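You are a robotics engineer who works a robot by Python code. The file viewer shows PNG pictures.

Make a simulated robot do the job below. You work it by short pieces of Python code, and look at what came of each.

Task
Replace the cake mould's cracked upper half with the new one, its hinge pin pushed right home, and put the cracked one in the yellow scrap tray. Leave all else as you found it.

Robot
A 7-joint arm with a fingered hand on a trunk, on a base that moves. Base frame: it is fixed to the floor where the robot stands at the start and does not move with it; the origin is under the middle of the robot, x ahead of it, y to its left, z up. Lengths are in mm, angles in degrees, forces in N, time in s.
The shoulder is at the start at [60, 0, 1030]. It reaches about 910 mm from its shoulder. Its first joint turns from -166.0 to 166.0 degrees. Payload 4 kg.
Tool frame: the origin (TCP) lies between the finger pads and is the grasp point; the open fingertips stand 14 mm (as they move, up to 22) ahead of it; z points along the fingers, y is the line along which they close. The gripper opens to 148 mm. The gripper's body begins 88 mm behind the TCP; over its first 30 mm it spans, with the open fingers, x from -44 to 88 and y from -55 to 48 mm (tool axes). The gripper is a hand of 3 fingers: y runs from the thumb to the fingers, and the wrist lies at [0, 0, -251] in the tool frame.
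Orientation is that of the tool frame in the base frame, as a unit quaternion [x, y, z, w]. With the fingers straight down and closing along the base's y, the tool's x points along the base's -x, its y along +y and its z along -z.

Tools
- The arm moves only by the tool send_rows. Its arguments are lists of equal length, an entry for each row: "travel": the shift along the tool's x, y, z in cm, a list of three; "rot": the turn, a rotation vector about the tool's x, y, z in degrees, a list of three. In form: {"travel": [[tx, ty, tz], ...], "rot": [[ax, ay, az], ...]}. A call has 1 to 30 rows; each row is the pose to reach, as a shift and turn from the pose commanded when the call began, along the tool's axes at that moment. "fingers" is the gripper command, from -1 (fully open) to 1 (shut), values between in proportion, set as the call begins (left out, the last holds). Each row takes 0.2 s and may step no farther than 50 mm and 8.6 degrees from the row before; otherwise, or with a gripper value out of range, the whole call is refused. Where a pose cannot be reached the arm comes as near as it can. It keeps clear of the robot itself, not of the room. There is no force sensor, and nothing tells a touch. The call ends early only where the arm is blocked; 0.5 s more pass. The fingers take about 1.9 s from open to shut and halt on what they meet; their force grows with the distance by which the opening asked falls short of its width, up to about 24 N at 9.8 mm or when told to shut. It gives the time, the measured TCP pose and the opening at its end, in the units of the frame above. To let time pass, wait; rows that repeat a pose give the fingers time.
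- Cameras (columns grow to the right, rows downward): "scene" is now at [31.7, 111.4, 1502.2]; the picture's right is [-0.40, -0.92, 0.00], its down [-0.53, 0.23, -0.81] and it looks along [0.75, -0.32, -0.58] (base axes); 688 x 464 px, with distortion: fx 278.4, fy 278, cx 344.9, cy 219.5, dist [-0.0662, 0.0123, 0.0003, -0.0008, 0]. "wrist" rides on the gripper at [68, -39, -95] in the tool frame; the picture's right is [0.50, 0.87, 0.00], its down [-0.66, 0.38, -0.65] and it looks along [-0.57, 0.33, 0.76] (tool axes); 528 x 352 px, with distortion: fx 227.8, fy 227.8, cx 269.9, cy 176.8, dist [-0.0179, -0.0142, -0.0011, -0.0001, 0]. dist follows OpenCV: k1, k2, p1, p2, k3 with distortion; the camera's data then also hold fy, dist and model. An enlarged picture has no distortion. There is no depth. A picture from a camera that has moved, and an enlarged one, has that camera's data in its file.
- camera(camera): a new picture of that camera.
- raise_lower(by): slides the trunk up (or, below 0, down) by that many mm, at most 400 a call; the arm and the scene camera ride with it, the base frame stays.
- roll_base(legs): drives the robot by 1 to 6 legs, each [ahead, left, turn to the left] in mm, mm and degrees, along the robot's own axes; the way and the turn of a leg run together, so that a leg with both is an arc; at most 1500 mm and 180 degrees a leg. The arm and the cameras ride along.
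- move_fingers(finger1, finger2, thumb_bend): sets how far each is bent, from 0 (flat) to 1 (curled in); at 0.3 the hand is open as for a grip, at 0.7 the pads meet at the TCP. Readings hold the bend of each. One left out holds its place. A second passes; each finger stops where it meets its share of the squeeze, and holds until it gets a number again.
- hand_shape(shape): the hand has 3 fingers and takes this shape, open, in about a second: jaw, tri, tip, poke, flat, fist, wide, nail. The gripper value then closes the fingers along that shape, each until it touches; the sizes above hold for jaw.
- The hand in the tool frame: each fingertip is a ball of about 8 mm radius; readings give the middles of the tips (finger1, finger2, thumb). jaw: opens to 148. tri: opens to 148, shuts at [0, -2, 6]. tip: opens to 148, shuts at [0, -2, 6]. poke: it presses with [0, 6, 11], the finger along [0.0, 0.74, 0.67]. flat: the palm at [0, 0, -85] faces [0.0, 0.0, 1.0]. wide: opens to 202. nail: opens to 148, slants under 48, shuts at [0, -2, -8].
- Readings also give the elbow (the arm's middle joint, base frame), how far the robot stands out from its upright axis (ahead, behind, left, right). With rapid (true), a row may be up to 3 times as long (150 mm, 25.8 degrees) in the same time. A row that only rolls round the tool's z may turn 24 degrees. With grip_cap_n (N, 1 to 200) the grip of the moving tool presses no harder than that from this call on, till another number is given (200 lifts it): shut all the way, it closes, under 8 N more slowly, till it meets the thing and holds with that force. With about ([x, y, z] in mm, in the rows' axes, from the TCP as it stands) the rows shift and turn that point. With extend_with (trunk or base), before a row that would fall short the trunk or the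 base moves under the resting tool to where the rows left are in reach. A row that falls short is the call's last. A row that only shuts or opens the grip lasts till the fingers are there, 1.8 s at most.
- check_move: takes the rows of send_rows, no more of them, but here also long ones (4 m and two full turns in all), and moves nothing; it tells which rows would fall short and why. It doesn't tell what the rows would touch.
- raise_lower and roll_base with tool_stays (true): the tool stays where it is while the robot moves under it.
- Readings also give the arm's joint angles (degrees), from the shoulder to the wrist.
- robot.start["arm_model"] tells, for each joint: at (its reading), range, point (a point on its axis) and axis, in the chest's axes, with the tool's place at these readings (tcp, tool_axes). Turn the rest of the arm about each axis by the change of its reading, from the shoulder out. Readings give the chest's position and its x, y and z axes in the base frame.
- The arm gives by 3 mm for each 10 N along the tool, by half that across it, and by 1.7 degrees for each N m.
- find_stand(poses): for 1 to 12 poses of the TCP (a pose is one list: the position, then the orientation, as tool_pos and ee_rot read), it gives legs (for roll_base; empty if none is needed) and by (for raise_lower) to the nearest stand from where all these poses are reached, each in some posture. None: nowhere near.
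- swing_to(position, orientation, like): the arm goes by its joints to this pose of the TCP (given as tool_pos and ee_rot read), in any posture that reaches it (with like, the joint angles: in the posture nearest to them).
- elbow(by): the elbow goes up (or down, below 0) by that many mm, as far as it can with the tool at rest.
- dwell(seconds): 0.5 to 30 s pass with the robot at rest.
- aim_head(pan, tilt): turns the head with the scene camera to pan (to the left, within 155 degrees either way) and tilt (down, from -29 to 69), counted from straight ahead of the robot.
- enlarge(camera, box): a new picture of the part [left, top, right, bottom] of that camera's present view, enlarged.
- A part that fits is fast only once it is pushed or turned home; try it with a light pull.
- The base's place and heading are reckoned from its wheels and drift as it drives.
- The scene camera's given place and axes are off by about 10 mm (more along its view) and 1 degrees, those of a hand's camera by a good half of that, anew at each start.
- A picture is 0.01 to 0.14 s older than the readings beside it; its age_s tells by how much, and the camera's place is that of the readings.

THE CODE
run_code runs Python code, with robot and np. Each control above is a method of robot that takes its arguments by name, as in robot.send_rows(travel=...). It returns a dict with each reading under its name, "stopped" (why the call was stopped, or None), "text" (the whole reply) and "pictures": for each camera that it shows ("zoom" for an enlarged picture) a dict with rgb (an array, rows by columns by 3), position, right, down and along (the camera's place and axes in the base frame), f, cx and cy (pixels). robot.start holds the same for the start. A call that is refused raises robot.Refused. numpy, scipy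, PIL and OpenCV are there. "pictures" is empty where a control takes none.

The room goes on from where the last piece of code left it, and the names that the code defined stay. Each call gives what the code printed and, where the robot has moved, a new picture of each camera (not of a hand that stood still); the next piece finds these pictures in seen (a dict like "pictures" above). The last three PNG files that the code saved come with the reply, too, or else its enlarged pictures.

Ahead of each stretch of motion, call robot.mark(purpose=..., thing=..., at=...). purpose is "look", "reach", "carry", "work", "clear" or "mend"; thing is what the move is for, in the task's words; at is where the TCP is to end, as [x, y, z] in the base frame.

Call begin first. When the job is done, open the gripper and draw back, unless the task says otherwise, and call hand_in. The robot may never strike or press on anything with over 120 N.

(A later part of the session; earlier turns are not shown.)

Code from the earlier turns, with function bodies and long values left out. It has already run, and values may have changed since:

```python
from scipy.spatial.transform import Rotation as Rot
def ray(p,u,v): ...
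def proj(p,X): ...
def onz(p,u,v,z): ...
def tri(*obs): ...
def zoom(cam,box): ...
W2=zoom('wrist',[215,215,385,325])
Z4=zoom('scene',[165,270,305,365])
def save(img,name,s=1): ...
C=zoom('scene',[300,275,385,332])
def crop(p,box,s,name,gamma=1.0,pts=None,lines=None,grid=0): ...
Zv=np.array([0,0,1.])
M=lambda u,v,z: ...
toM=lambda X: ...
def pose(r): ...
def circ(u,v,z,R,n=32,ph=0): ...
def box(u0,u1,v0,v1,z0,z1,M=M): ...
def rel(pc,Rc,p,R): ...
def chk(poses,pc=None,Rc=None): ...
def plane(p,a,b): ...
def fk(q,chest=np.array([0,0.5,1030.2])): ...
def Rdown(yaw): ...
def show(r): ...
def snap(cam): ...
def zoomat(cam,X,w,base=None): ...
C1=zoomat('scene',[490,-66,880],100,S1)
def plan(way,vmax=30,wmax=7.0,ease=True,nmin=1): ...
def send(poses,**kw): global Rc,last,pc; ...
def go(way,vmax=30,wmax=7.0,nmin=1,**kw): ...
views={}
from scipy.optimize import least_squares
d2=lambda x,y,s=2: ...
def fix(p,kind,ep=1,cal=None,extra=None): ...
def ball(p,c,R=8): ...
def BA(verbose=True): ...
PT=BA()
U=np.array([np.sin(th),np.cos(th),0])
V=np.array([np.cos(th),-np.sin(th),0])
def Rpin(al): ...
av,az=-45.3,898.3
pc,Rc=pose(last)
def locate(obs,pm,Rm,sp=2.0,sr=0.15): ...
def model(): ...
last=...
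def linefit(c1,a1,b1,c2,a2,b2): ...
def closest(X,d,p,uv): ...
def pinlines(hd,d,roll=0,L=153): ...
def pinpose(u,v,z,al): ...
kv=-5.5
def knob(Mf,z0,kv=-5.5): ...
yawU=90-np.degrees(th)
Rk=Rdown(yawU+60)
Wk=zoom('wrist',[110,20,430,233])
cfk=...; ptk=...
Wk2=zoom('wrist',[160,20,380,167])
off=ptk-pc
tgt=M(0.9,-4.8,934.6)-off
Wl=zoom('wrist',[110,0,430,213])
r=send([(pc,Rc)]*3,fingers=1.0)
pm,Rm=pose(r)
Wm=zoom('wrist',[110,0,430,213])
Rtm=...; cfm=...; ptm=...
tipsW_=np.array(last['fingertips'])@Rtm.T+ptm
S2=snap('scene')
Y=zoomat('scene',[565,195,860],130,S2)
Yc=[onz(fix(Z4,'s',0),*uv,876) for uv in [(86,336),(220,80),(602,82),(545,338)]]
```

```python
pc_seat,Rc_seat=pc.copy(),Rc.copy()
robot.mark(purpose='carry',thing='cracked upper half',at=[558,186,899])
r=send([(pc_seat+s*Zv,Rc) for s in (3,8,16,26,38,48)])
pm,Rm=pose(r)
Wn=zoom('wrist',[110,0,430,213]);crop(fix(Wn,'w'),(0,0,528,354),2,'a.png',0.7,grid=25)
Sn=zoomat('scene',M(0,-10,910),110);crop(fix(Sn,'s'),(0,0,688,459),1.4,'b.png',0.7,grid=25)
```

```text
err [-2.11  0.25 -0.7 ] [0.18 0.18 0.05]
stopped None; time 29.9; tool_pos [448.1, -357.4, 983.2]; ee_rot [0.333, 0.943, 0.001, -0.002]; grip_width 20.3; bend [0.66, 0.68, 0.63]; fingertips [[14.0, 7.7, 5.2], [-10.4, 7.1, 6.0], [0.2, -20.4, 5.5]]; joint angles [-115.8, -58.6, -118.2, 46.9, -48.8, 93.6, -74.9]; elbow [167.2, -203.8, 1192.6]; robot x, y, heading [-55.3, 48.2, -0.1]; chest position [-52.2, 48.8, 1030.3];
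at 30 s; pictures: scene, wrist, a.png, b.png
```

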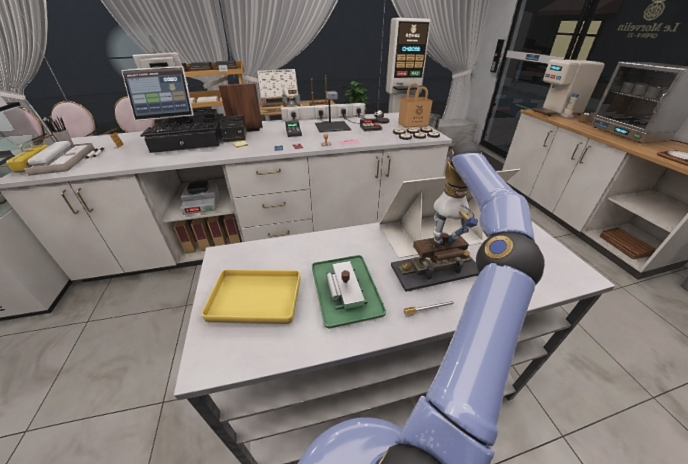

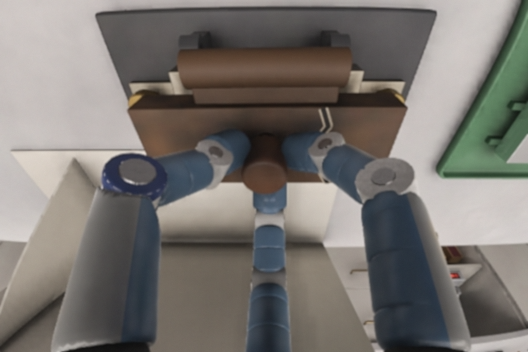

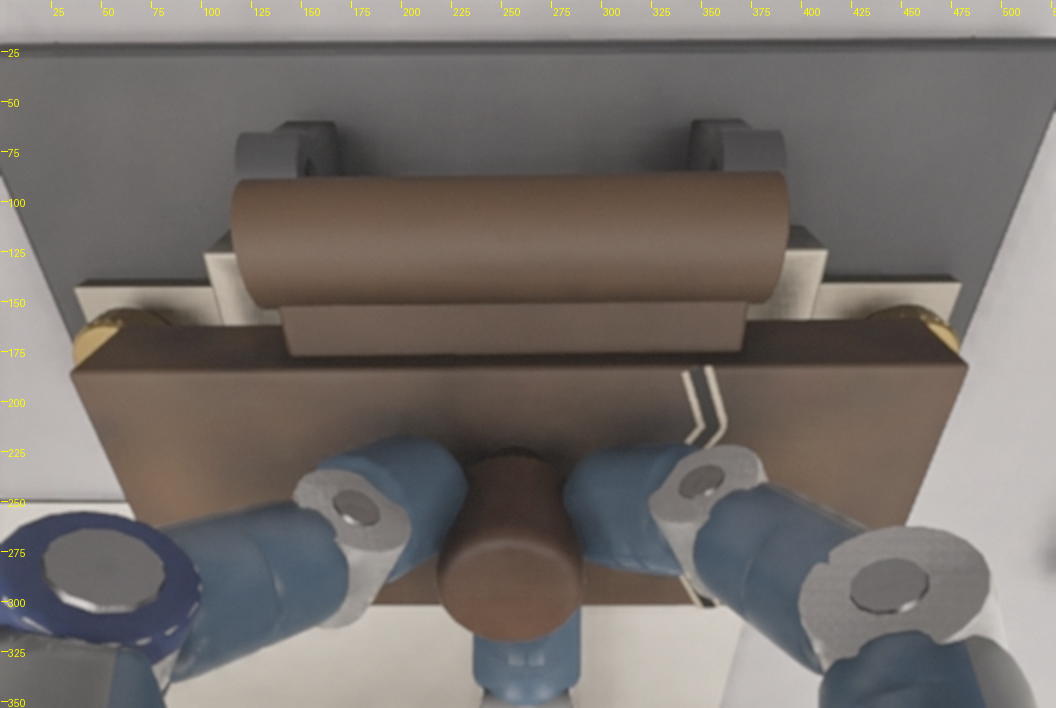

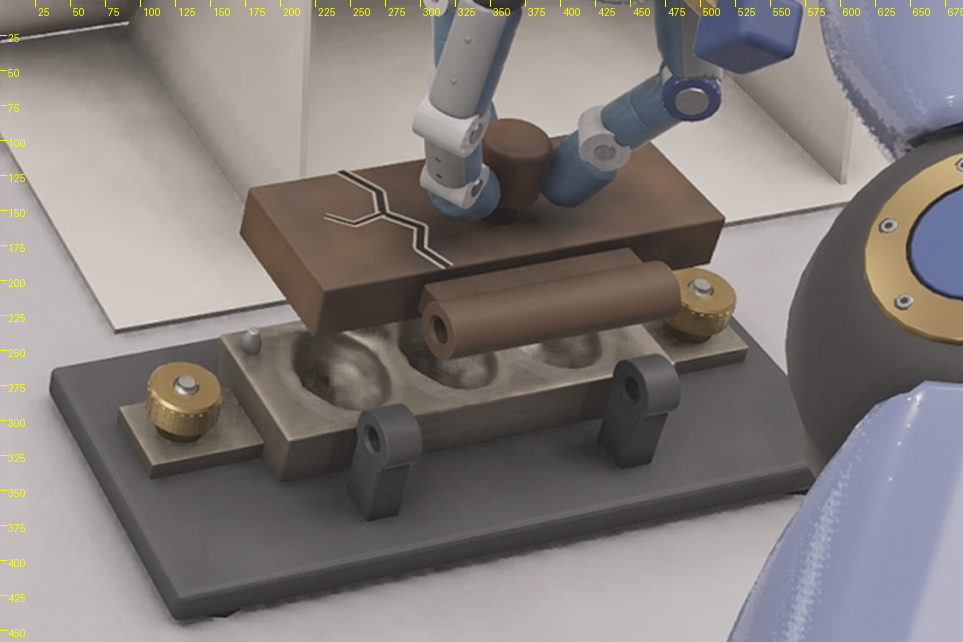

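```python
Ry=Rdown(126.4)
way=[(np.array([462,-300,992.]),Rdown(139)),(np.array([548,130,985.]),Rdown(128)),(np.array([559,187,955.]),Ry),(np.array([560,189,912.]),Ry)]
rows=plan(way,vmax=34,wmax=6);print(len(rows),chk(rows,pc,Rc)['text'])
r=send(rows)
pm,Rm=pose(r)
So=zoomat('scene',[560,189,870],130);crop(fix(So,'s'),(0,0,688,459),1.4,'a.png',0.8,grid=25)
Wo=snap('wrist');crop(fix(Wo,'w'),(0,0,528,352),2,'b.png',0.8,grid=25)
Sm=zoomat('scene',M(0,-10,890),90);crop(fix(Sm,'s'),(0,0,688,459),1.4,'c.png',0.7,grid=25)
```

```text
19 every row is in reach
fingertips at the last pose, as now bent (base frame): [[556.0, 204.0, 907.0], [570.0, 184.0, 906.0], [542.0, 176.0, 907.0]]
err [-1.7 -3.  -1.3] [0.46 0.15 0.37]
stopped None; time 34.2; tool_pos [558.3, 186.0, 910.7]; ee_rot [0.448, 0.894, 0.003, -0.003]; grip_width 20.4; bend [0.67, 0.68, 0.63]; fingertips [[13.2, 7.5, 5.2], [-11.3, 5.9, 6.0], [0.2, -20.4, 5.5]]; joint angles [-162.4, -58.3, -115.9, 69.9, -50.6, 80.1, 4.8]; elbow [298.5, -8.5, 1193.4]; robot x, y, heading [-55.3, 48.2, -0.1]; chest position [-52.3, 49.2, 1030.5];
at 34 s; pictures: scene, wrist, a.png, b.png, c.png
```

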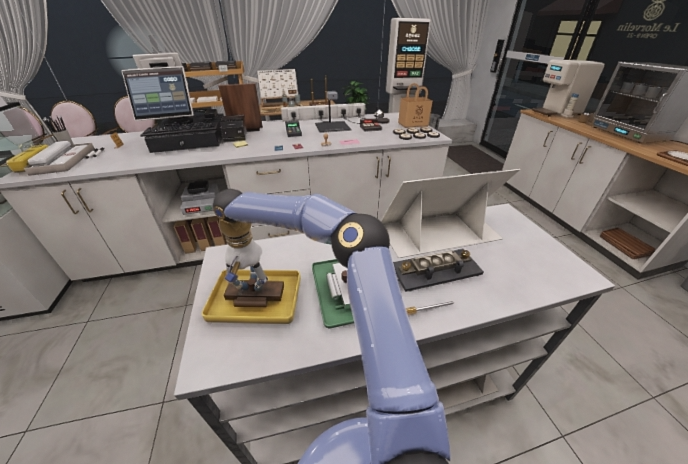

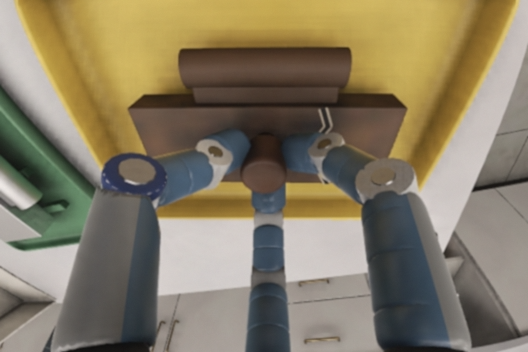

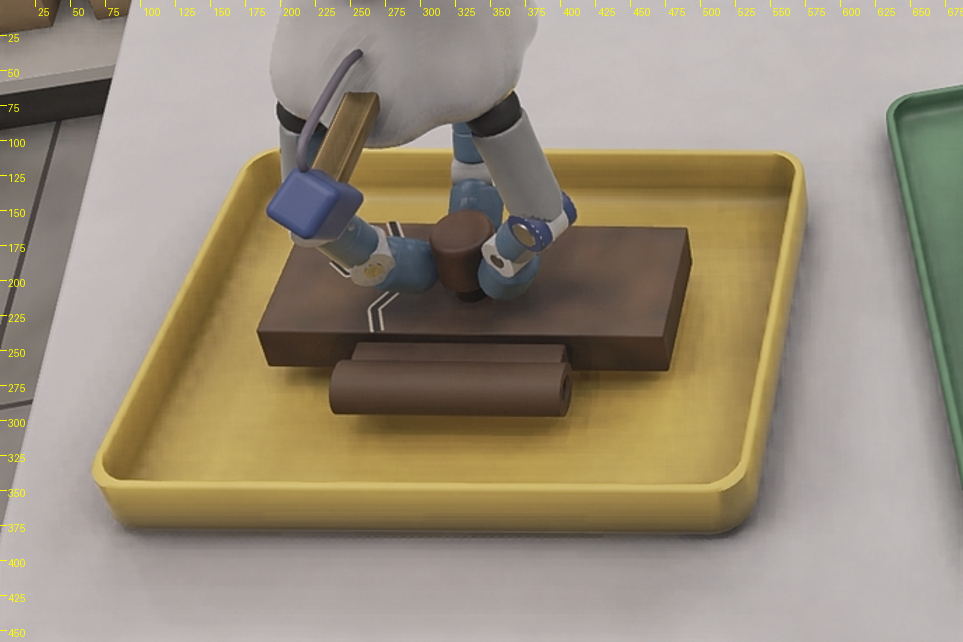

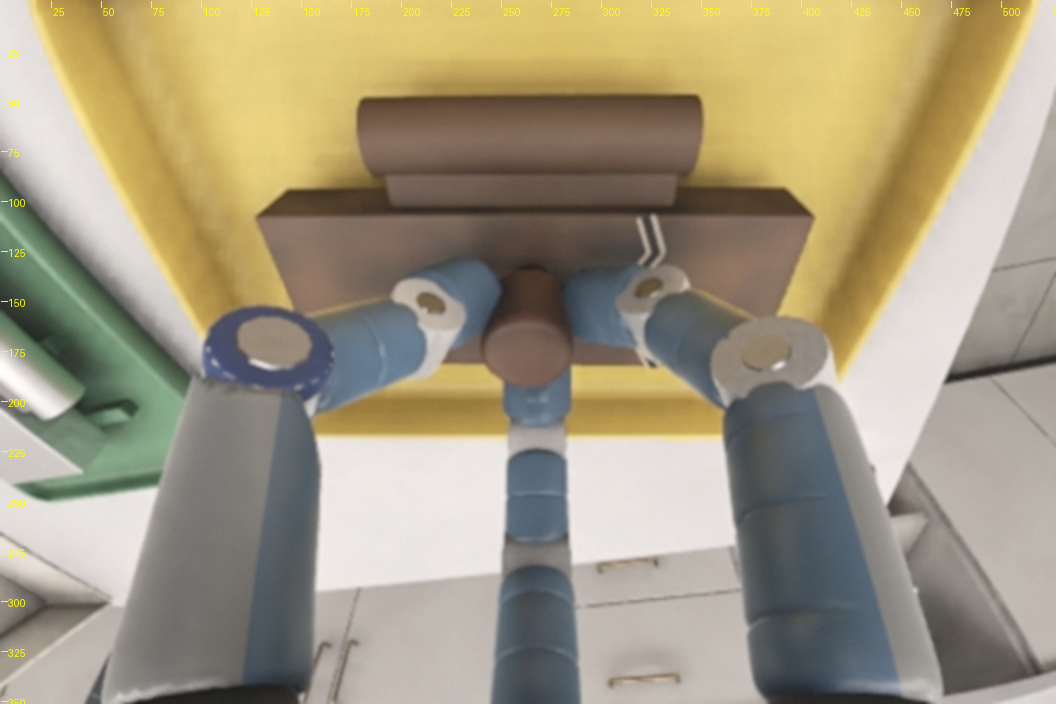

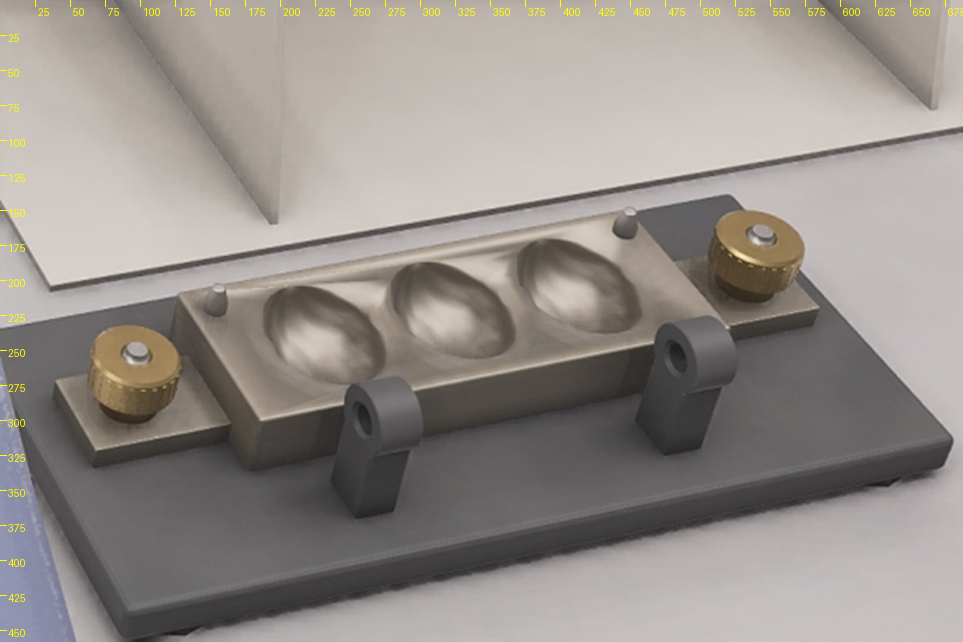

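```python
p3=pc.copy()
r=send([(p3-s*Zv,Rc) for s in (5,9,12,14)])
Sp=zoomat('scene',[560,189,870],130);crop(fix(Sp,'s'),(0,0,688,459),1.4,'a.png',0.8,grid=25)
Wp=snap('wrist');crop(fix(Wp,'w'),(0,0,528,352),2,'b.png',0.8,grid=25)
```

```text
err [-2.1 -0.7  1.9] [0.15 0.05 0.11]
stopped None; time 35.2; tool_pos [557.9, 188.3, 899.9]; ee_rot [0.45, 0.893, 0.001, -0.001]; grip_width 20.4; bend [0.66, 0.68, 0.63]; fingertips [[13.2, 7.5, 5.2], [-11.3, 5.9, 6.0], [0.2, -20.4, 5.5]]; joint angles [-162.4, -59.0, -116.4, 70.7, -51.1, 79.0, 5.3]; elbow [301.2, -9.6, 1189.4]; robot x, y, heading [-55.3, 48.2, -0.1]; chest position [-52.3, 49.3, 1030.6];
at 35 s; pictures: scene, wrist, a.png, b.png
```

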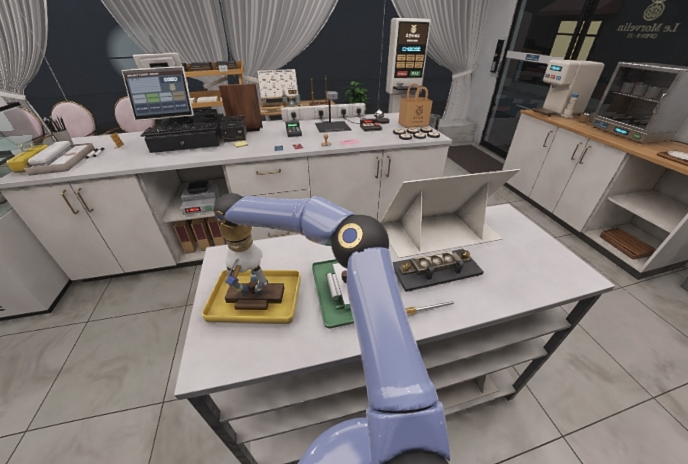

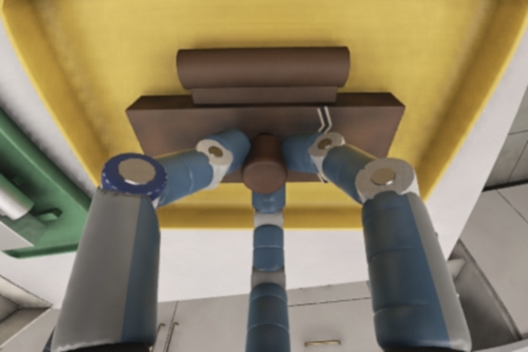

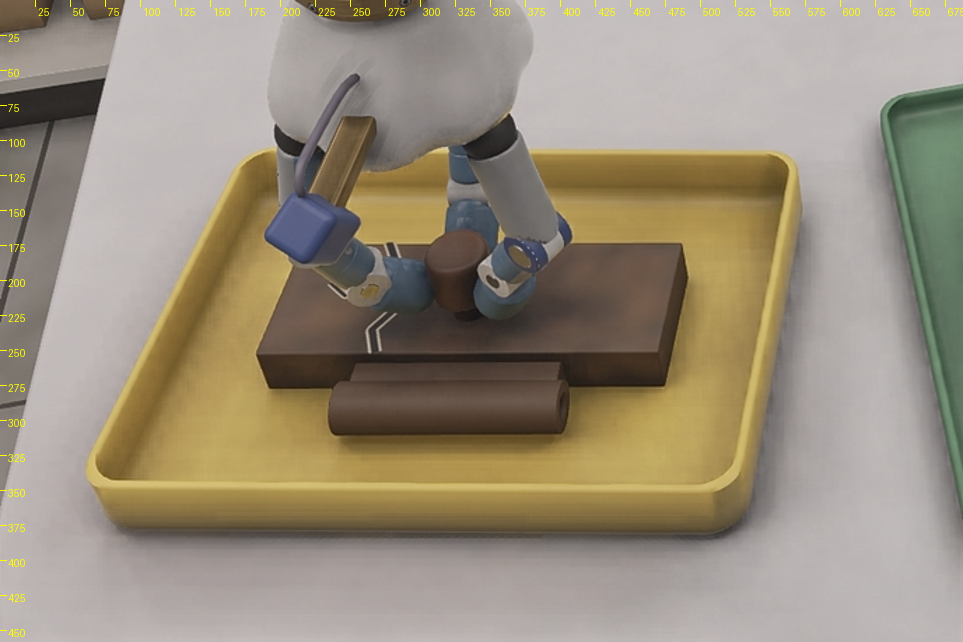

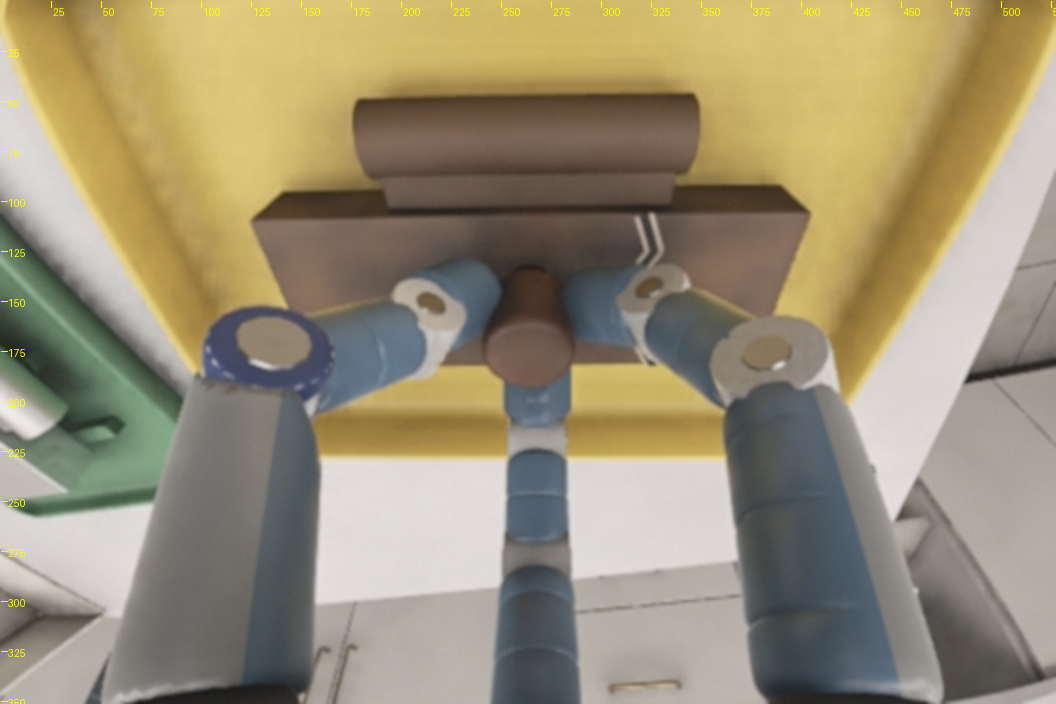

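```python
cC=fix(C1,'s');uvs=[(247,116),(362,96),(462,361),(328,387)]
for z in (880,884,888):
    P=[onz(cC,*uv,z) for uv in uvs];print(z,[np.round(np.linalg.norm(P[i]-P[(i+1)%4]),1) for i in range(4)],np.mean(P,0))
print(tri((fix(C,'s',0),278,415),(fix(W2,'w',0),265,156)))
zn=881.5
P=[onz(cC,*uv,zn) for uv in uvs];On=np.mean(P,0)*[1,1,0];Un=P[0]-P[3]+P[1]-P[2];Un/=np.linalg.norm(Un);Vn=np.cross(Un,Zv)
yawN=np.degrees(np.arctan2(Un[1],Un[0]));print(On,Un,Vn,yawN)
Mn=lambda u,v,z:On+u*Un+v*Vn+z*Zv
Rn=Rdown(yawN+60)
robot.mark(purpose='clear',thing='cracked upper half',at=[560,189,955])
r=send([(pc,Rc)]*4,fingers=0.2)
```

```text
880 [np.float64(55.1), np.float64(156.9), np.float64(55.5), np.float64(156.2)] [491.25 -68.56 880.  ]
884 [np.float64(54.8), np.float64(155.9), np.float64(55.2), np.float64(155.2)] [487.96 -67.07 884.  ]
888 [np.float64(54.4), np.float64(154.8), np.float64(54.8), np.float64(154.1)] [484.66 -65.58 888.  ]
(array([417.46, -28.29, 880.11]), [0.7567884145869018, 0.7567884145868057])
[490.02 -68.     0.  ] [ 0.99 -0.16  0.  ] [-0.16 -0.99  0.  ] -9.34539518231618
err [-1.4 -2.9  0.2] [0.36 0.2  0.11]
stopped None; time 37.2; tool_pos [558.6, 186.1, 898.2]; ee_rot [0.45, 0.893, 0.002, -0.003]; grip_width 60.1; bend [0.54, 0.54, 0.54]; fingertips [[34.1, 18.9, 5.1], [-32.6, 19.2, 6.1], [0.7, -38.7, 5.8]]; joint angles [-162.2, -59.1, -116.4, 71.0, -51.2, 78.6, 5.4]; elbow [300.5, -8.4, 1189.0]; robot x, y, heading [-55.3, 48.2, -0.1]; chest position [-52.4, 49.2, 1030.5];
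at 37 s; pictures: scene, wrist
```

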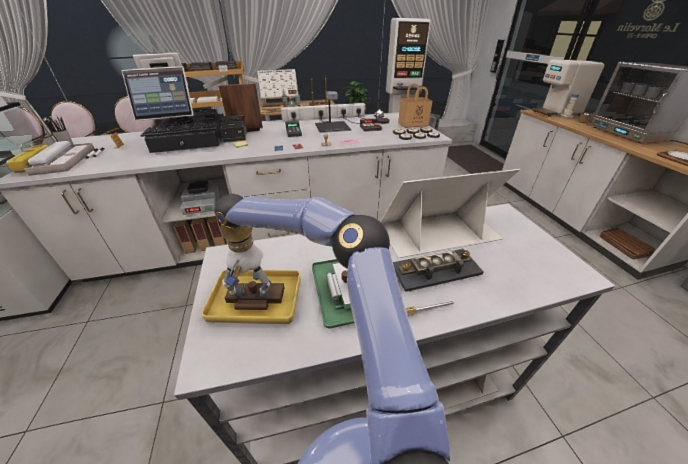

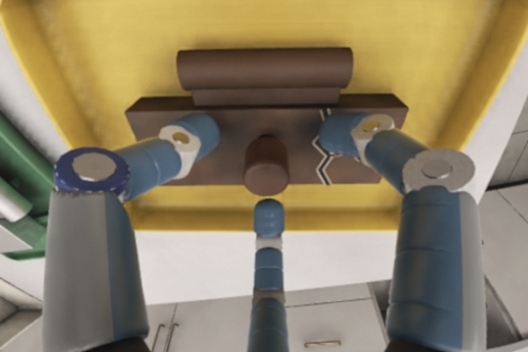

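```python
way=[(pc+40*Zv,Ry),(np.array([548,150,955.]),Rdown(116)),(Mn(5,kv-22,950),Rdown(yawN+66)),(Mn(0,kv,940),Rn)]
rows=plan(way,vmax=34,wmax=7);print(len(rows),chk(rows,pc,Rc)['text'])
robot.mark(purpose='reach',thing='new upper half',at=[float(x) for x in Mn(0,kv,zn+26)])
r=send(rows)
pm,Rm=pose(r)
Wq=zoom('wrist',[110,20,430,233])
def half(Mf,z0): 
    c=lambda u:np.array([Mf(u,av+10.4*np.cos(a),z0-10.3+10.4*np.sin(a)) for a in np.linspace(0,2*np.pi,33)])
    return box(-78,78,-27.8,27.8,z0-20.8,z0,Mf)+[c(43.5),c(-43.5)]+knob(Mf,z0)
crop(fix(Wq,'w'),(0,0,528,354),2,'a.png',0.8,grid=25,lines=half(Mn,zn))
Sq=zoomat('scene',Mn(0,0,890),110);crop(fix(Sq,'s'),(0,0,688,459),1.4,'b.png',0.8,grid=25,lines=half(Mn,zn))
```

```text
13 every row is in reach
fingertips at the last pose, as now bent (base frame): [[524.0, -50.0, 935.0], [483.0, -100.0, 934.0], [459.0, -39.0, 934.0]]
err [-3.51  1.28  1.4 ] [ 0.16  0.2  -0.09]
stopped None; time 40.2; tool_pos [487.4, -61.3, 941.4]; ee_rot [0.904, 0.427, -0.001, -0.002]; grip_width 60.1; bend [0.54, 0.54, 0.54]; fingertips [[34.1, 18.9, 5.1], [-32.6, 19.2, 6.1], [0.7, -38.7, 5.8]]; joint angles [-128.8, -40.4, -122.2, 89.5, -35.6, 70.4, 52.3]; elbow [179.8, -113.0, 1273.3]; robot x, y, heading [-55.3, 48.2, -0.1]; chest position [-52.4, 49.2, 1030.2];
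at 40 s; pictures: scene, wrist, a.png, b.png
```

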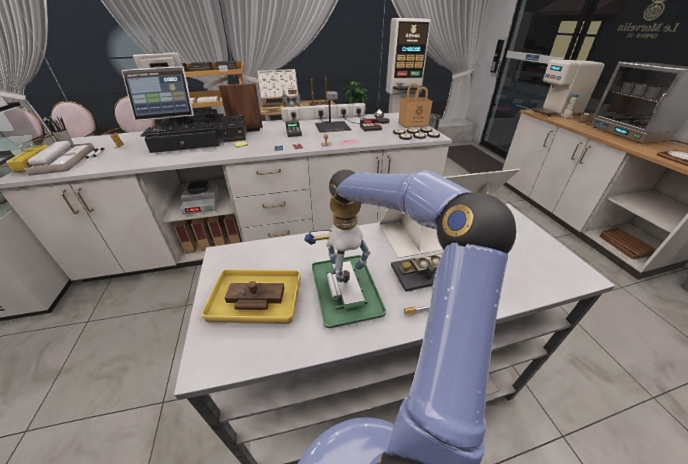

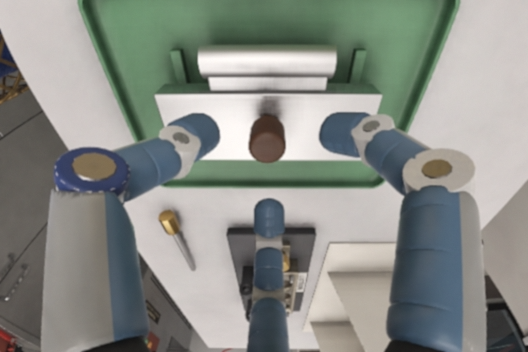

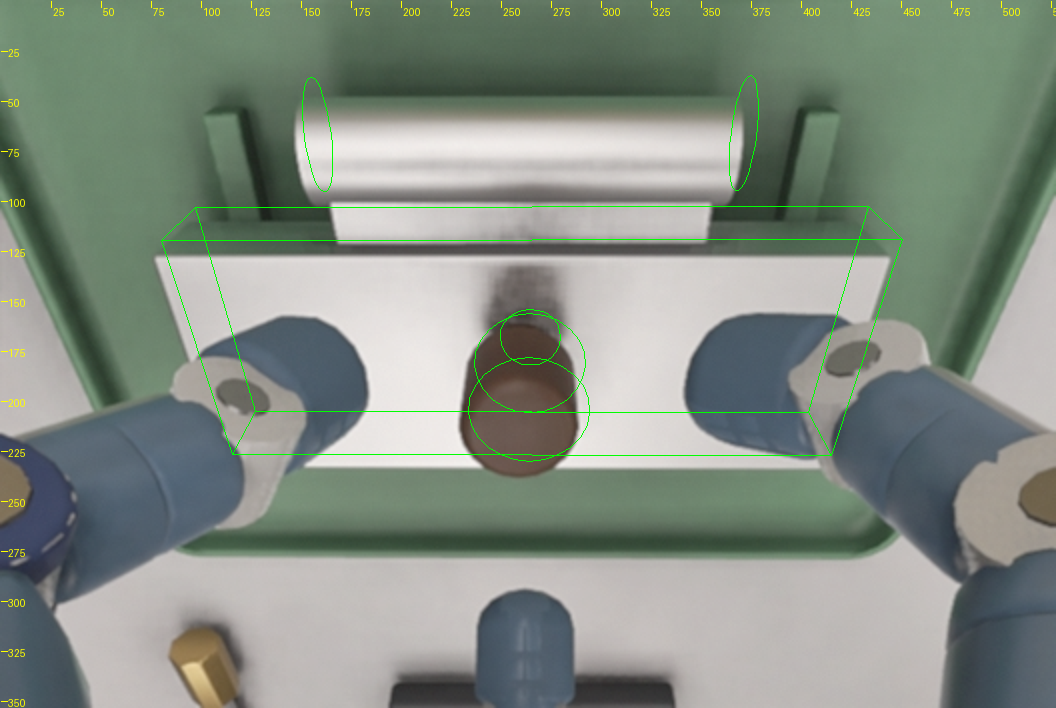

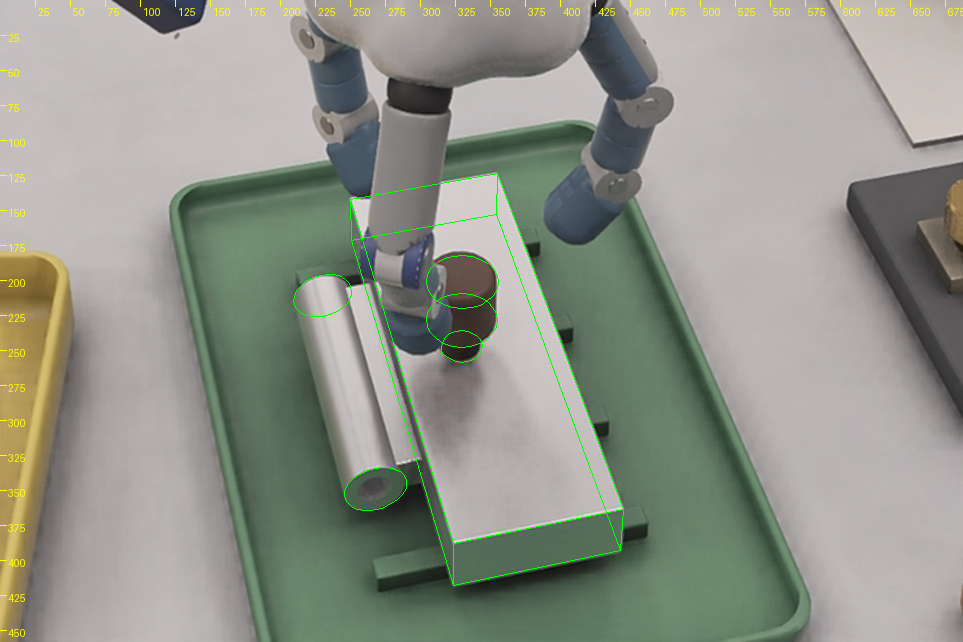

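```python
ptq,Rtq,cfq=locate([(Wq,Mn(78,-27.8,zn),d2(890,257)),(Wq,Mn(-78,-27.8,zn),d2(154,256)),(Wq,Mn(0,27.8,zn),d2(521,467)),(Wq,Mn(0,av-9.5,zn-6),d2(519,96))],pm,Rm,sp=4,sr=0.3)
off=ptq-pc;print('true-cmd',off)
tgt=Mn(0,kv,zn+20)-Rn@np.array([1.0,0.3,5.8])-off
r=go([(tgt,Rn)],vmax=12)
pm,Rm=pose(r);Wr=zoom('wrist',[110,0,430,213]);crop(fix(Wr,'w'),(0,0,528,354),2,'a.png',0.8,grid=25)
r=send([(pc,Rc)],fingers=1.0)
pm,Rm=pose(r);Ws=zoom('wrist',[110,0,430,213]);crop(fix(Ws,'w'),(0,0,528,354),2,'b.png',0.8,grid=25)
```

```text
corr [ 2.65  2.29 -1.24  0.04  0.04  0.09] res [ 0.1 -0.6 -0.5 -0.5  0.6 -0.2 -0.   4.4] sd [0.43 0.48 0.6  0.29 0.28 0.19]
true-cmd [-0.86  3.57  0.16]
err [-2.9   0.83  1.46] [0.01 0.26 0.17]
stopped None; time 41.5; tool_pos [488.0, -65.9, 908.6]; ee_rot [0.903, 0.429, -0.002, -0.001]; grip_width 60.1; bend [0.54, 0.54, 0.54]; fingertips [[34.1, 18.9, 5.1], [-32.6, 19.2, 6.1], [0.7, -38.7, 5.8]]; joint angles [-129.2, -43.0, -123.8, 91.7, -38.2, 66.6, 53.6]; elbow [186.4, -117.7, 1264.8]; robot x, y, heading [-55.3, 48.2, -0.1]; chest position [-52.5, 49.2, 1030.2]; 
err [-2.9   0.83  0.96] [0.01 0.26 0.17]
stopped None; time 43.8; tool_pos [488.0, -65.9, 908.1]; ee_rot [0.903, 0.429, -0.002, -0.001]; grip_width 21.9; bend [0.66, 0.67, 0.63]; fingertips [[12.4, 7.6, 6.1], [-11.9, 7.0, 4.2], [0.7, -19.8, 5.2]]; joint angles [-129.2, -43.0, -123.8, 91.8, -38.2, 66.5, 53.6]; elbow [188.7, -119.8, 1264.4]; robot x, y, heading [-55.3, 48.2, -0.1]; chest position [-52.3, 49.1, 1030.1];
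at 44 s; pictures: scene, wrist, a.png, b.png
```

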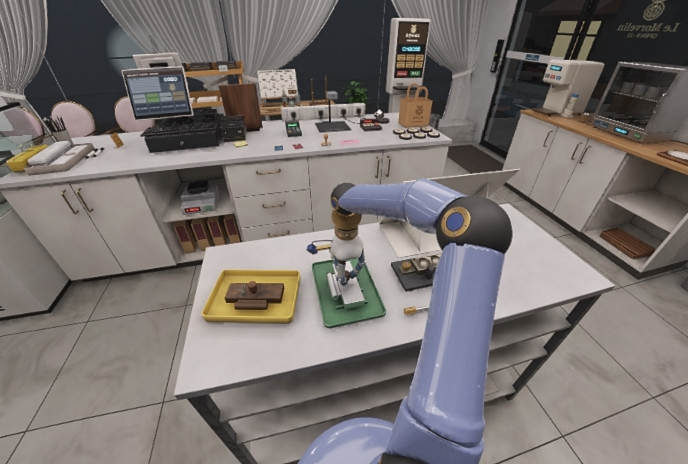

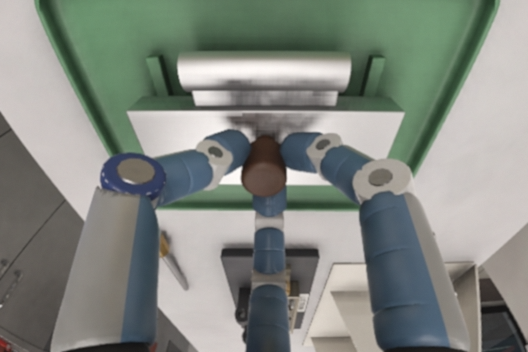

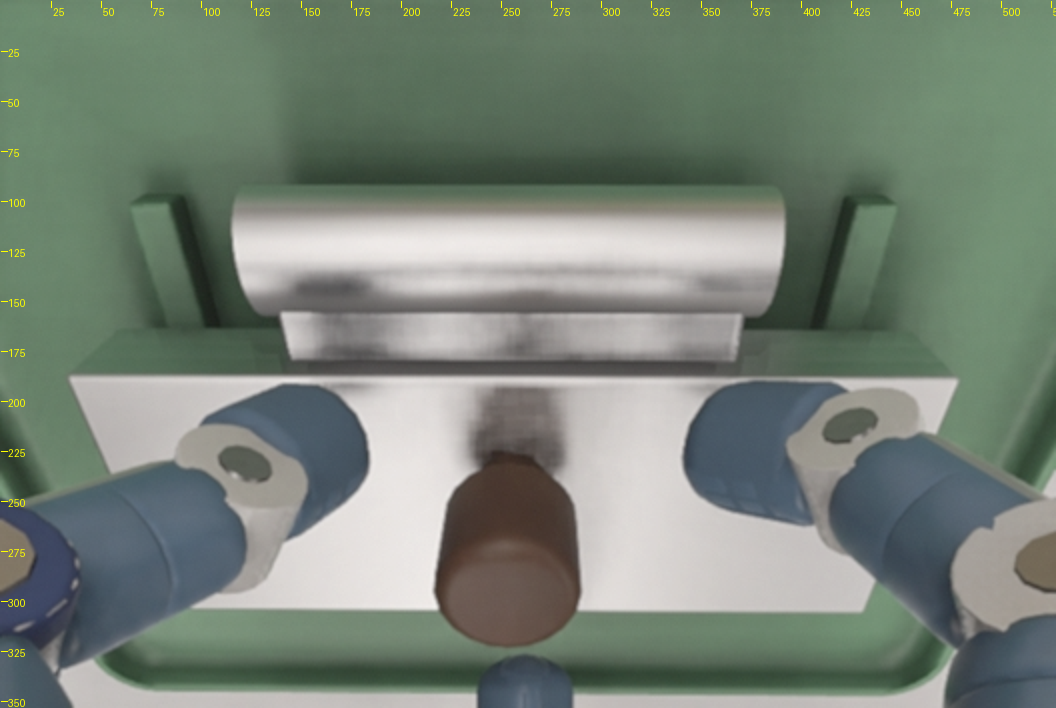

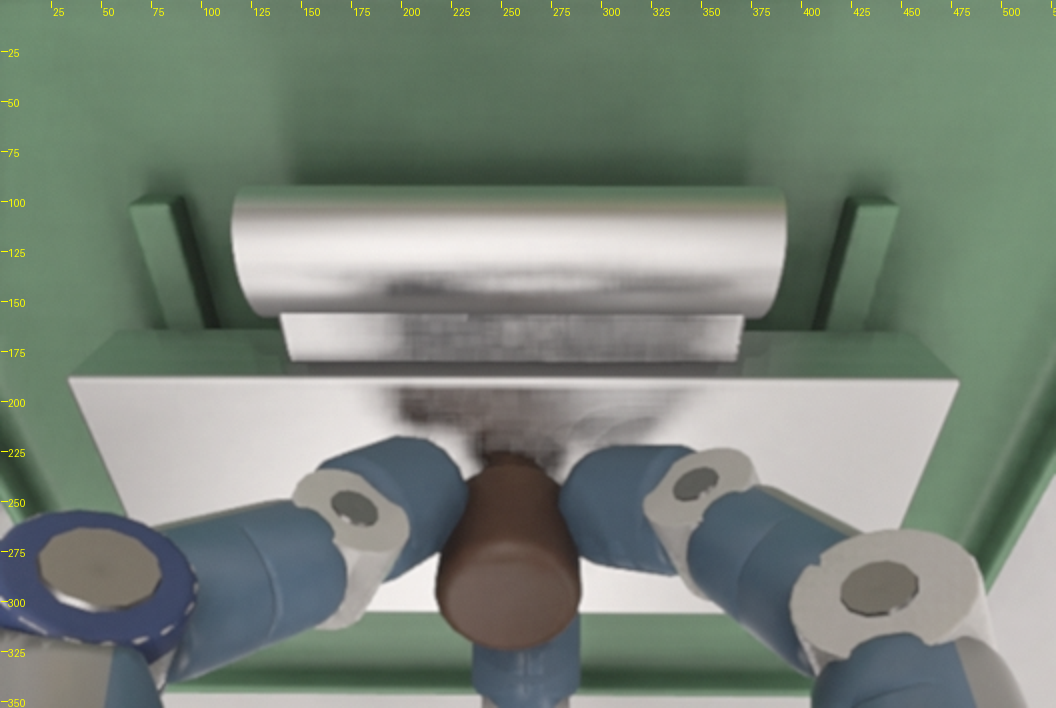

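```python
way=[(pc+25*Zv,Rn),(pc+np.array([-3,-25,62]),Rdown(yawN+75)),(M(110,-8,985),Rdown(yawU+52)),(pc_seat+np.array([3,18,45]),Rk),(pc_seat+30*Zv,Rk)]
rows=plan(way,vmax=26,wmax=6.5);print(len(rows),chk(rows,pc,Rc)['text'])
robot.mark(purpose='carry',thing='new upper half',at=[float(x) for x in pc_seat])
r=send(rows)
pm,Rm=pose(r);Wt=zoom('wrist',[90,0,450,240]);crop(fix(Wt,'w'),(0,0,528,354),2,'a.png',0.8,grid=25)
Wt2=zoom('wrist',[150,0,390,160]);crop(fix(Wt2,'w'),(0,0,528,354),2,'b.png',0.8,grid=25)
St=zoomat('scene',M(0,-10,905),100);crop(fix(St,'s'),(0,0,688,459),1.5,'c.png',0.8,grid=25)
```

```text
19 every row is in reach
fingertips at the last pose, as now bent (base frame): [[443.0, -344.0, 959.0], [462.0, -361.0, 960.0], [436.0, -374.0, 960.0]]
err [-0.81 -2.05  0.4 ] [0.37 0.36 0.16]
stopped None; time 48.1; tool_pos [449.4, -359.7, 966.3]; ee_rot [0.332, 0.943, 0.002, -0.004]; grip_width 21.3; bend [0.67, 0.67, 0.63]; fingertips [[12.1, 8.3, 5.3], [-11.9, 7.0, 4.2], [0.7, -19.8, 5.2]]; joint angles [-113.7, -62.9, -109.8, 48.4, -57.0, 94.7, -72.5]; elbow [161.2, -216.4, 1173.3]; robot x, y, heading [-55.3, 48.2, -0.1]; chest position [-51.9, 48.8, 1030.0];
at 48 s; pictures: scene, wrist, a.png, b.png, c.png
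```

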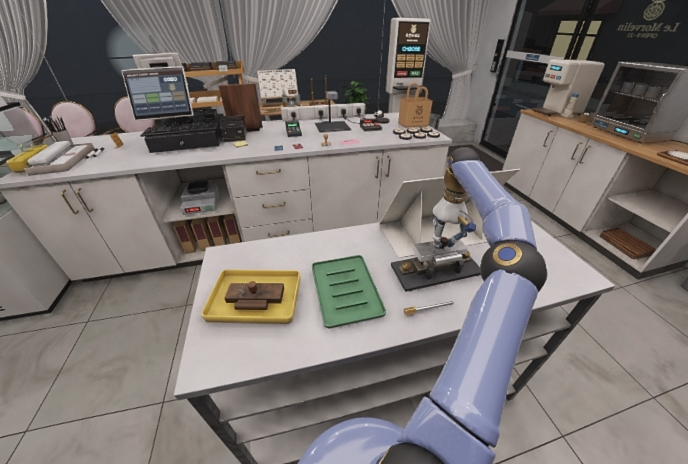

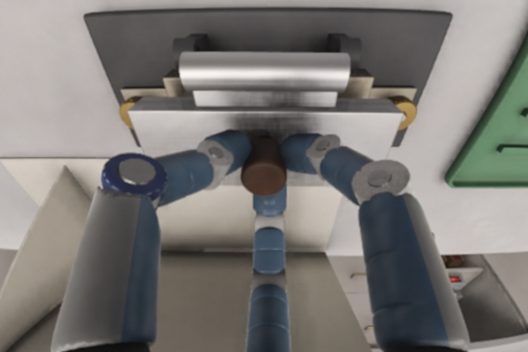

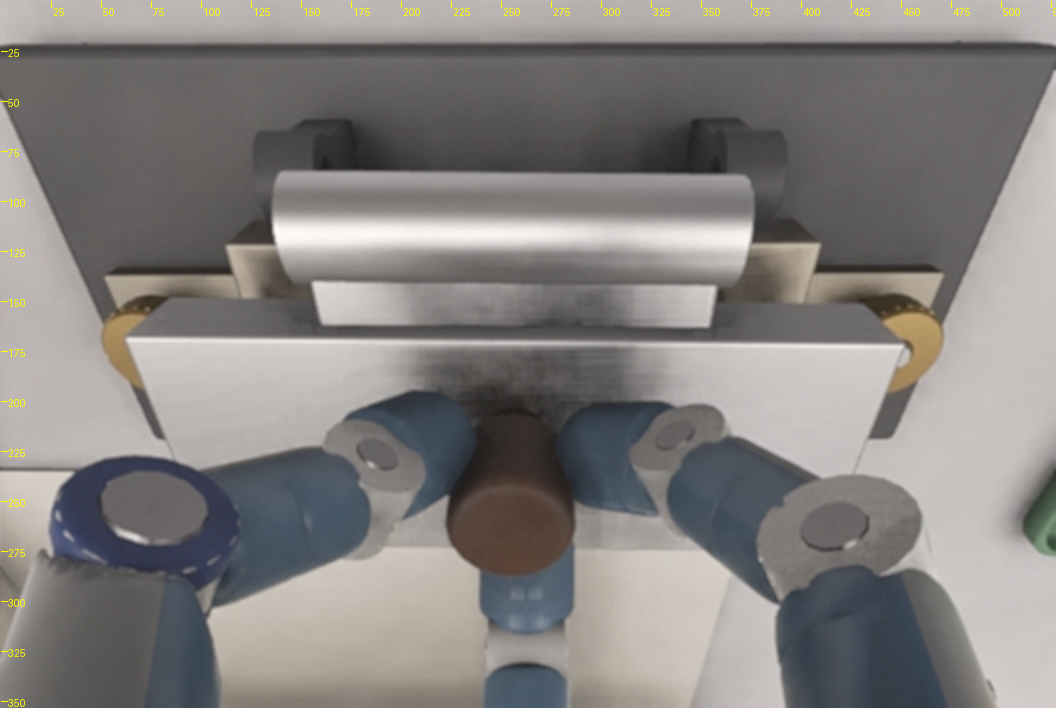

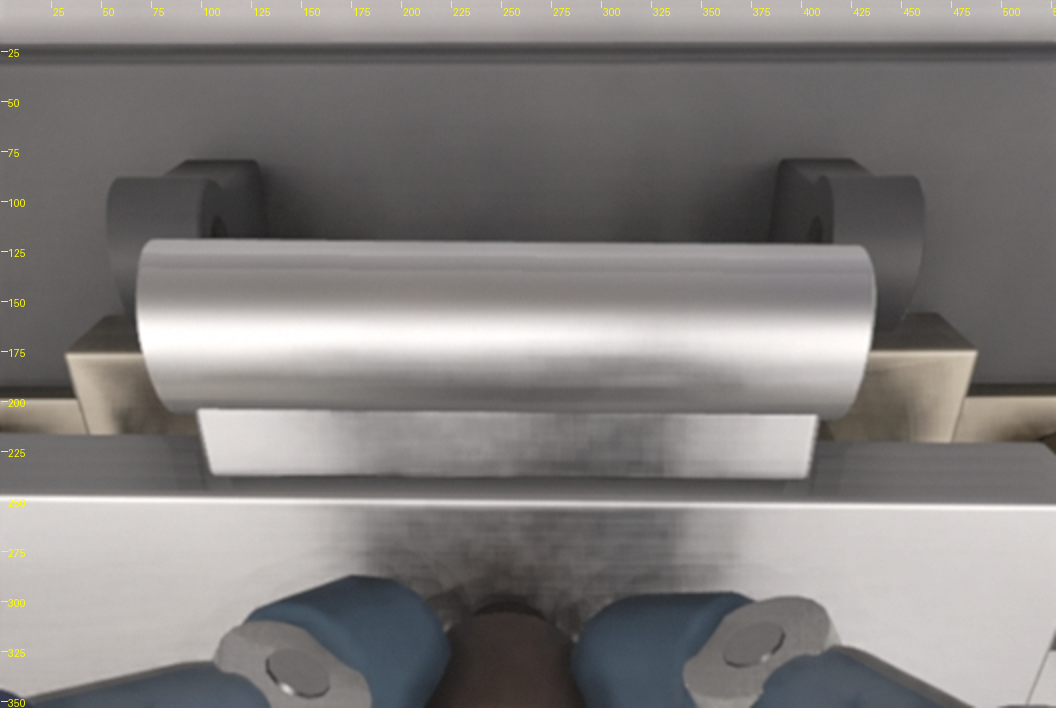

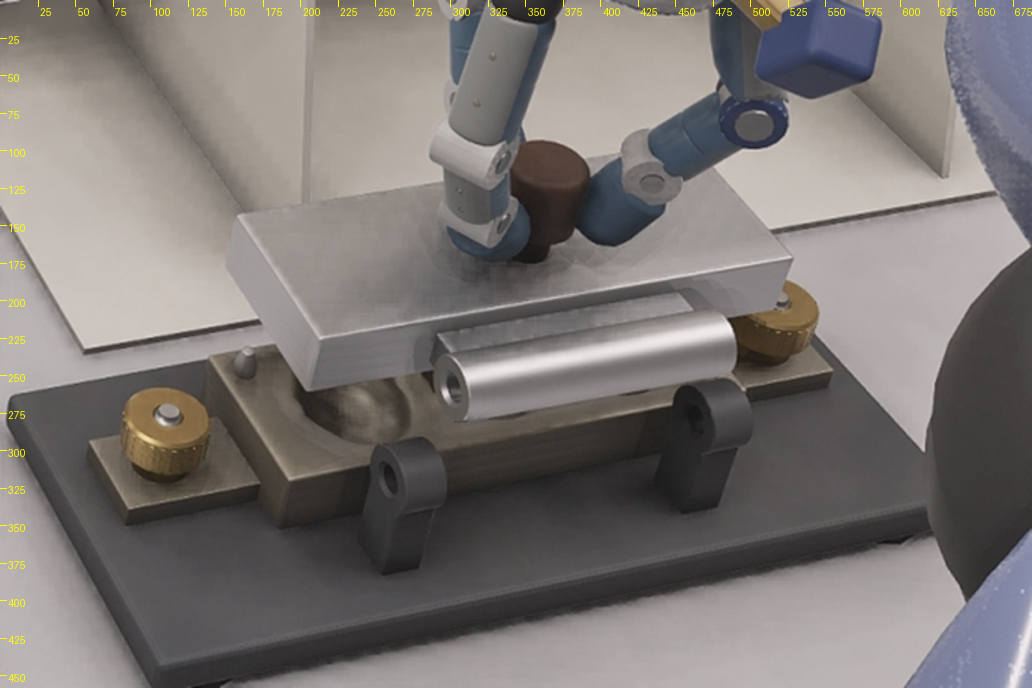

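```python
# fixed marks, taken from the views with the cracked half seated
cSm=fix(Sm,'s')
earL,e=tri((cfk(Wk),*d2(1020,243)),(cSm,*d2(95,451,1.4)));print(toM(earL),e)
earR,e=tri((cfk(Wk),*d2(52,247)),(cSm,*d2(818,309,1.4)));print(toM(earR),e)
lowL=M(78,-27.8,887.8);lowR=M(-78,-27.8,887.8)
print('low corners by scene',toM(onz(cSm,*d2(254,419,1.4),887.8)),toM(onz(cSm,*d2(179,295,1.4),887.8)))
ptt,Rtt,cft=locate([(Wt,earL,d2(943,273)),(Wt,earR,d2(105,275)),(Wt,lowL,d2(821,242)),(Wt,lowR,d2(227,244)),(Wt2,lowL,d2(977,350)),(Wt2,lowR,d2(66,353))],pm,Rm,sp=4,sr=0.3)
print('true-cmd',ptt-pc)
def fithalf(obs,x0,sr=(1.5,1.5,3)):
    # pose of the half in the mould frame: shift (u,v,z) and small turns about u,v,z through the knob
    B_=np.stack([U,V,Zv],1)
    def Mf(x):
        Rx=Rot.from_rotvec(B_@np.radians(x[3:])).as_matrix();c=M(0,kv,908.6)
        return lambda u,v,z:c+B_@x[:3]+Rx@(M(u,v,z)-c)
    def res(x):
        f=Mf(x);return np.r_[np.concatenate([proj(c,f(*X))[0]-np.array(uv) for c,X,uv in obs]),x[3:]/np.array(sr)]
    s=least_squares(res,np.array(x0,float),loss='soft_l1');print('half',s.x,'res',np.round(s.fun[:-3],1),'sd',np.sqrt(np.diag(np.linalg.inv(s.jac.T@s.jac))));return s.x,Mf(s.x)
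cw=cft(Wt);cs=fix(St,'s')
obsw=[(cw,(78,-27.8,908.6),d2(903,345)),(cw,(-78,-27.8,908.6),d2(126,338)),(cw,(78,-27.8,887.8),d2(866,305)),(cw,(-78,-27.8,887.8),d2(166,297)),(cw,(0,27.8,908.6),d2(519,547))]
obss=[(cs,(78,27.8,908.6),d2(237,215,1.5)),(cs,(78,-27.8,908.6),d2(320,337,1.5)),(cs,(-78,-27.8,908.6),d2(793,257,1.5)),(cs,(78,-27.8,887.8),d2(311,391,1.5))]
xh,Mh=fithalf(obsw,[0,0,30,0,0,0]);xh2,Mh2=fithalf(obsw+obss,[0,0,30,0,0,0])
fixedk=[circ(u,av,az,10.4) for u in (57.5,44.5,-44.5,-57.5)]+box(-78,78,-27.8,27.8,865,887.8)
crop(cft(Wt2),(0,0,528,354),2,'b.png',0.8,grid=25,lines=fixedk+half(Mh2,908.6))
crop(cs,(0,0,688,459),1.5,'c.png',0.8,grid=25,lines=fixedk+half(Mh2,908.6))
```

```text
[123.29 -14.38 871.29] [0.11457155728440095, 0.11457155728440746]
[-124.29  -13.19  870.02] [0.43244598359809866, 0.432445983598049]
low corners by scene [ 81.3 -28.2 887.8] [ 79.8   25.36 887.8 ]
corr [ 0.38 -3.67  1.63  0.   -0.03 -0.01] res [-0.7 -0.2  1.4  0.7  0.1  0.7 -0.4  0.2  0.4 -0.  -0.5 -0.8] sd [0.48 0.56 0.49 0.27 0.29 0.14]
true-cmd [-0.43 -5.73  2.03]
half [-0.8   1.95 33.47 -0.07 -0.72 -0.99] res [ 1.5  0.2 -0.7  0.  -1.2 -0.1  1.2  0.2 -0.3 -0.5] sd [0.66 0.34 0.62 0.75 0.92 0.44]
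half [-1.37  2.   33.07 -0.18  0.1  -0.61] res [ 0.9 -0.2 -0.1 -0.3 -1.2 -0.4  2.2  0.2 -1.  -0.9  0.4  0.3  0.2  0.1
  0.3 -1.6 -1.6 -1.4] sd [0.28 0.28 0.46 0.59 0.31 0.19]
at 48 s; pictures: b.png, c.png
```

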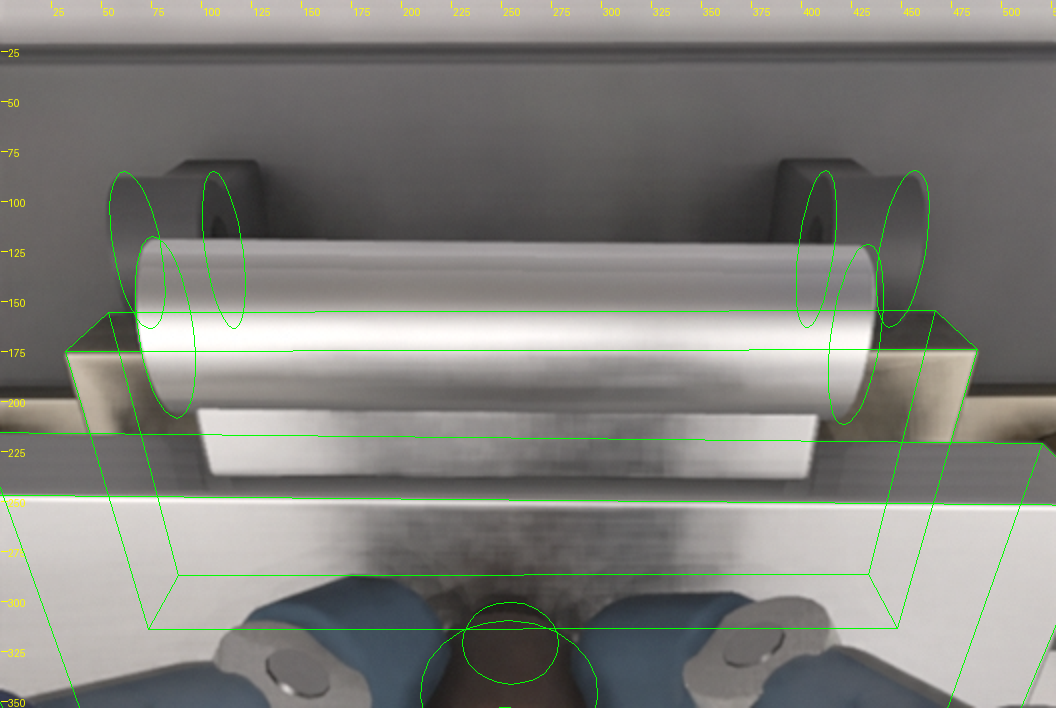

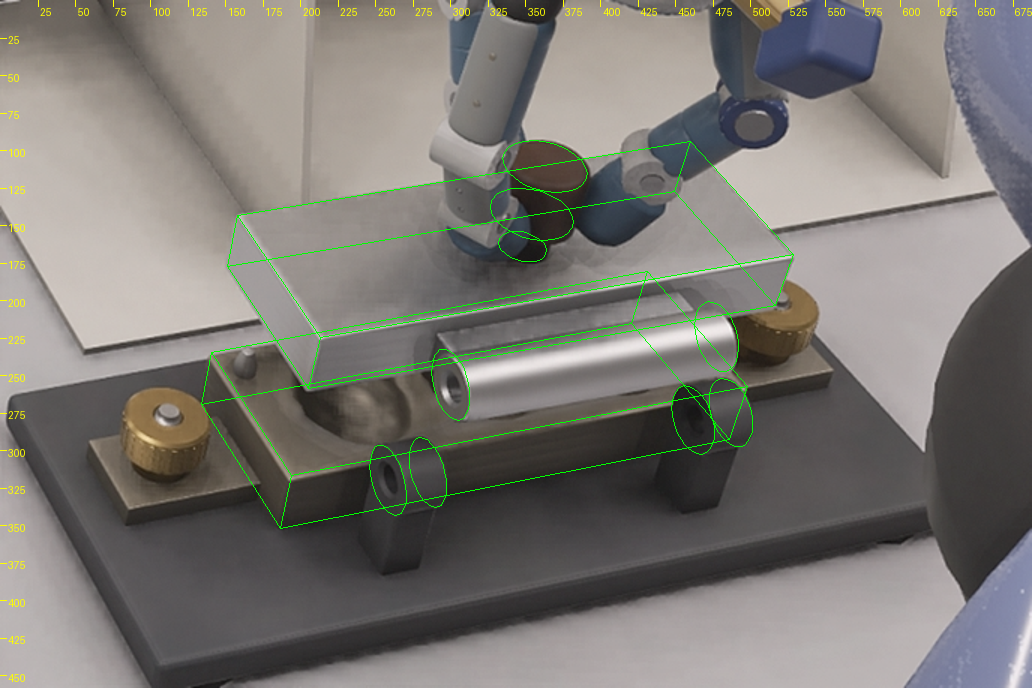

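```python
Rz=lambda a:Rot.from_euler('z',a,degrees=True).as_matrix()
r=go([(pc+1.3*U-2.0*V-10*Zv,Rz(0.7)@Rc)],vmax=5)
pm,Rm=pose(r);Wu=zoom('wrist',[90,0,450,240]);crop(fix(Wu,'w'),(0,0,528,354),2,'a.png',0.8,grid=25)
Wu2=zoom('wrist',[150,0,390,160]);crop(fix(Wu2,'w'),(0,0,528,354),2,'b.png',0.8,grid=25)
Su=zoomat('scene',M(0,-10,905),80);crop(fix(Su,'s'),(0,0,688,459),1.5,'c.png',0.8,grid=25)
```

```text
err [-0.84 -1.35 -1.3 ] [ 0.18  0.18 -0.03]
stopped None; time 49.1; tool_pos [447.6, -357.4, 954.6]; ee_rot [0.328, 0.945, 0.001, -0.002]; grip_width 21.5; bend [0.67, 0.67, 0.63]; fingertips [[12.5, 7.9, 5.1], [-11.9, 7.0, 4.2], [0.7, -19.8, 5.2]]; joint angles [-112.2, -63.1, -109.6, 51.8, -57.1, 92.8, -71.4]; elbow [155.5, -221.1, 1173.5]; robot x, y, heading [-55.3, 48.2, -0.1]; chest position [-52.0, 48.8, 1030.0];
at 49 s; pictures: scene, wrist, a.png, b.png, c.png
```

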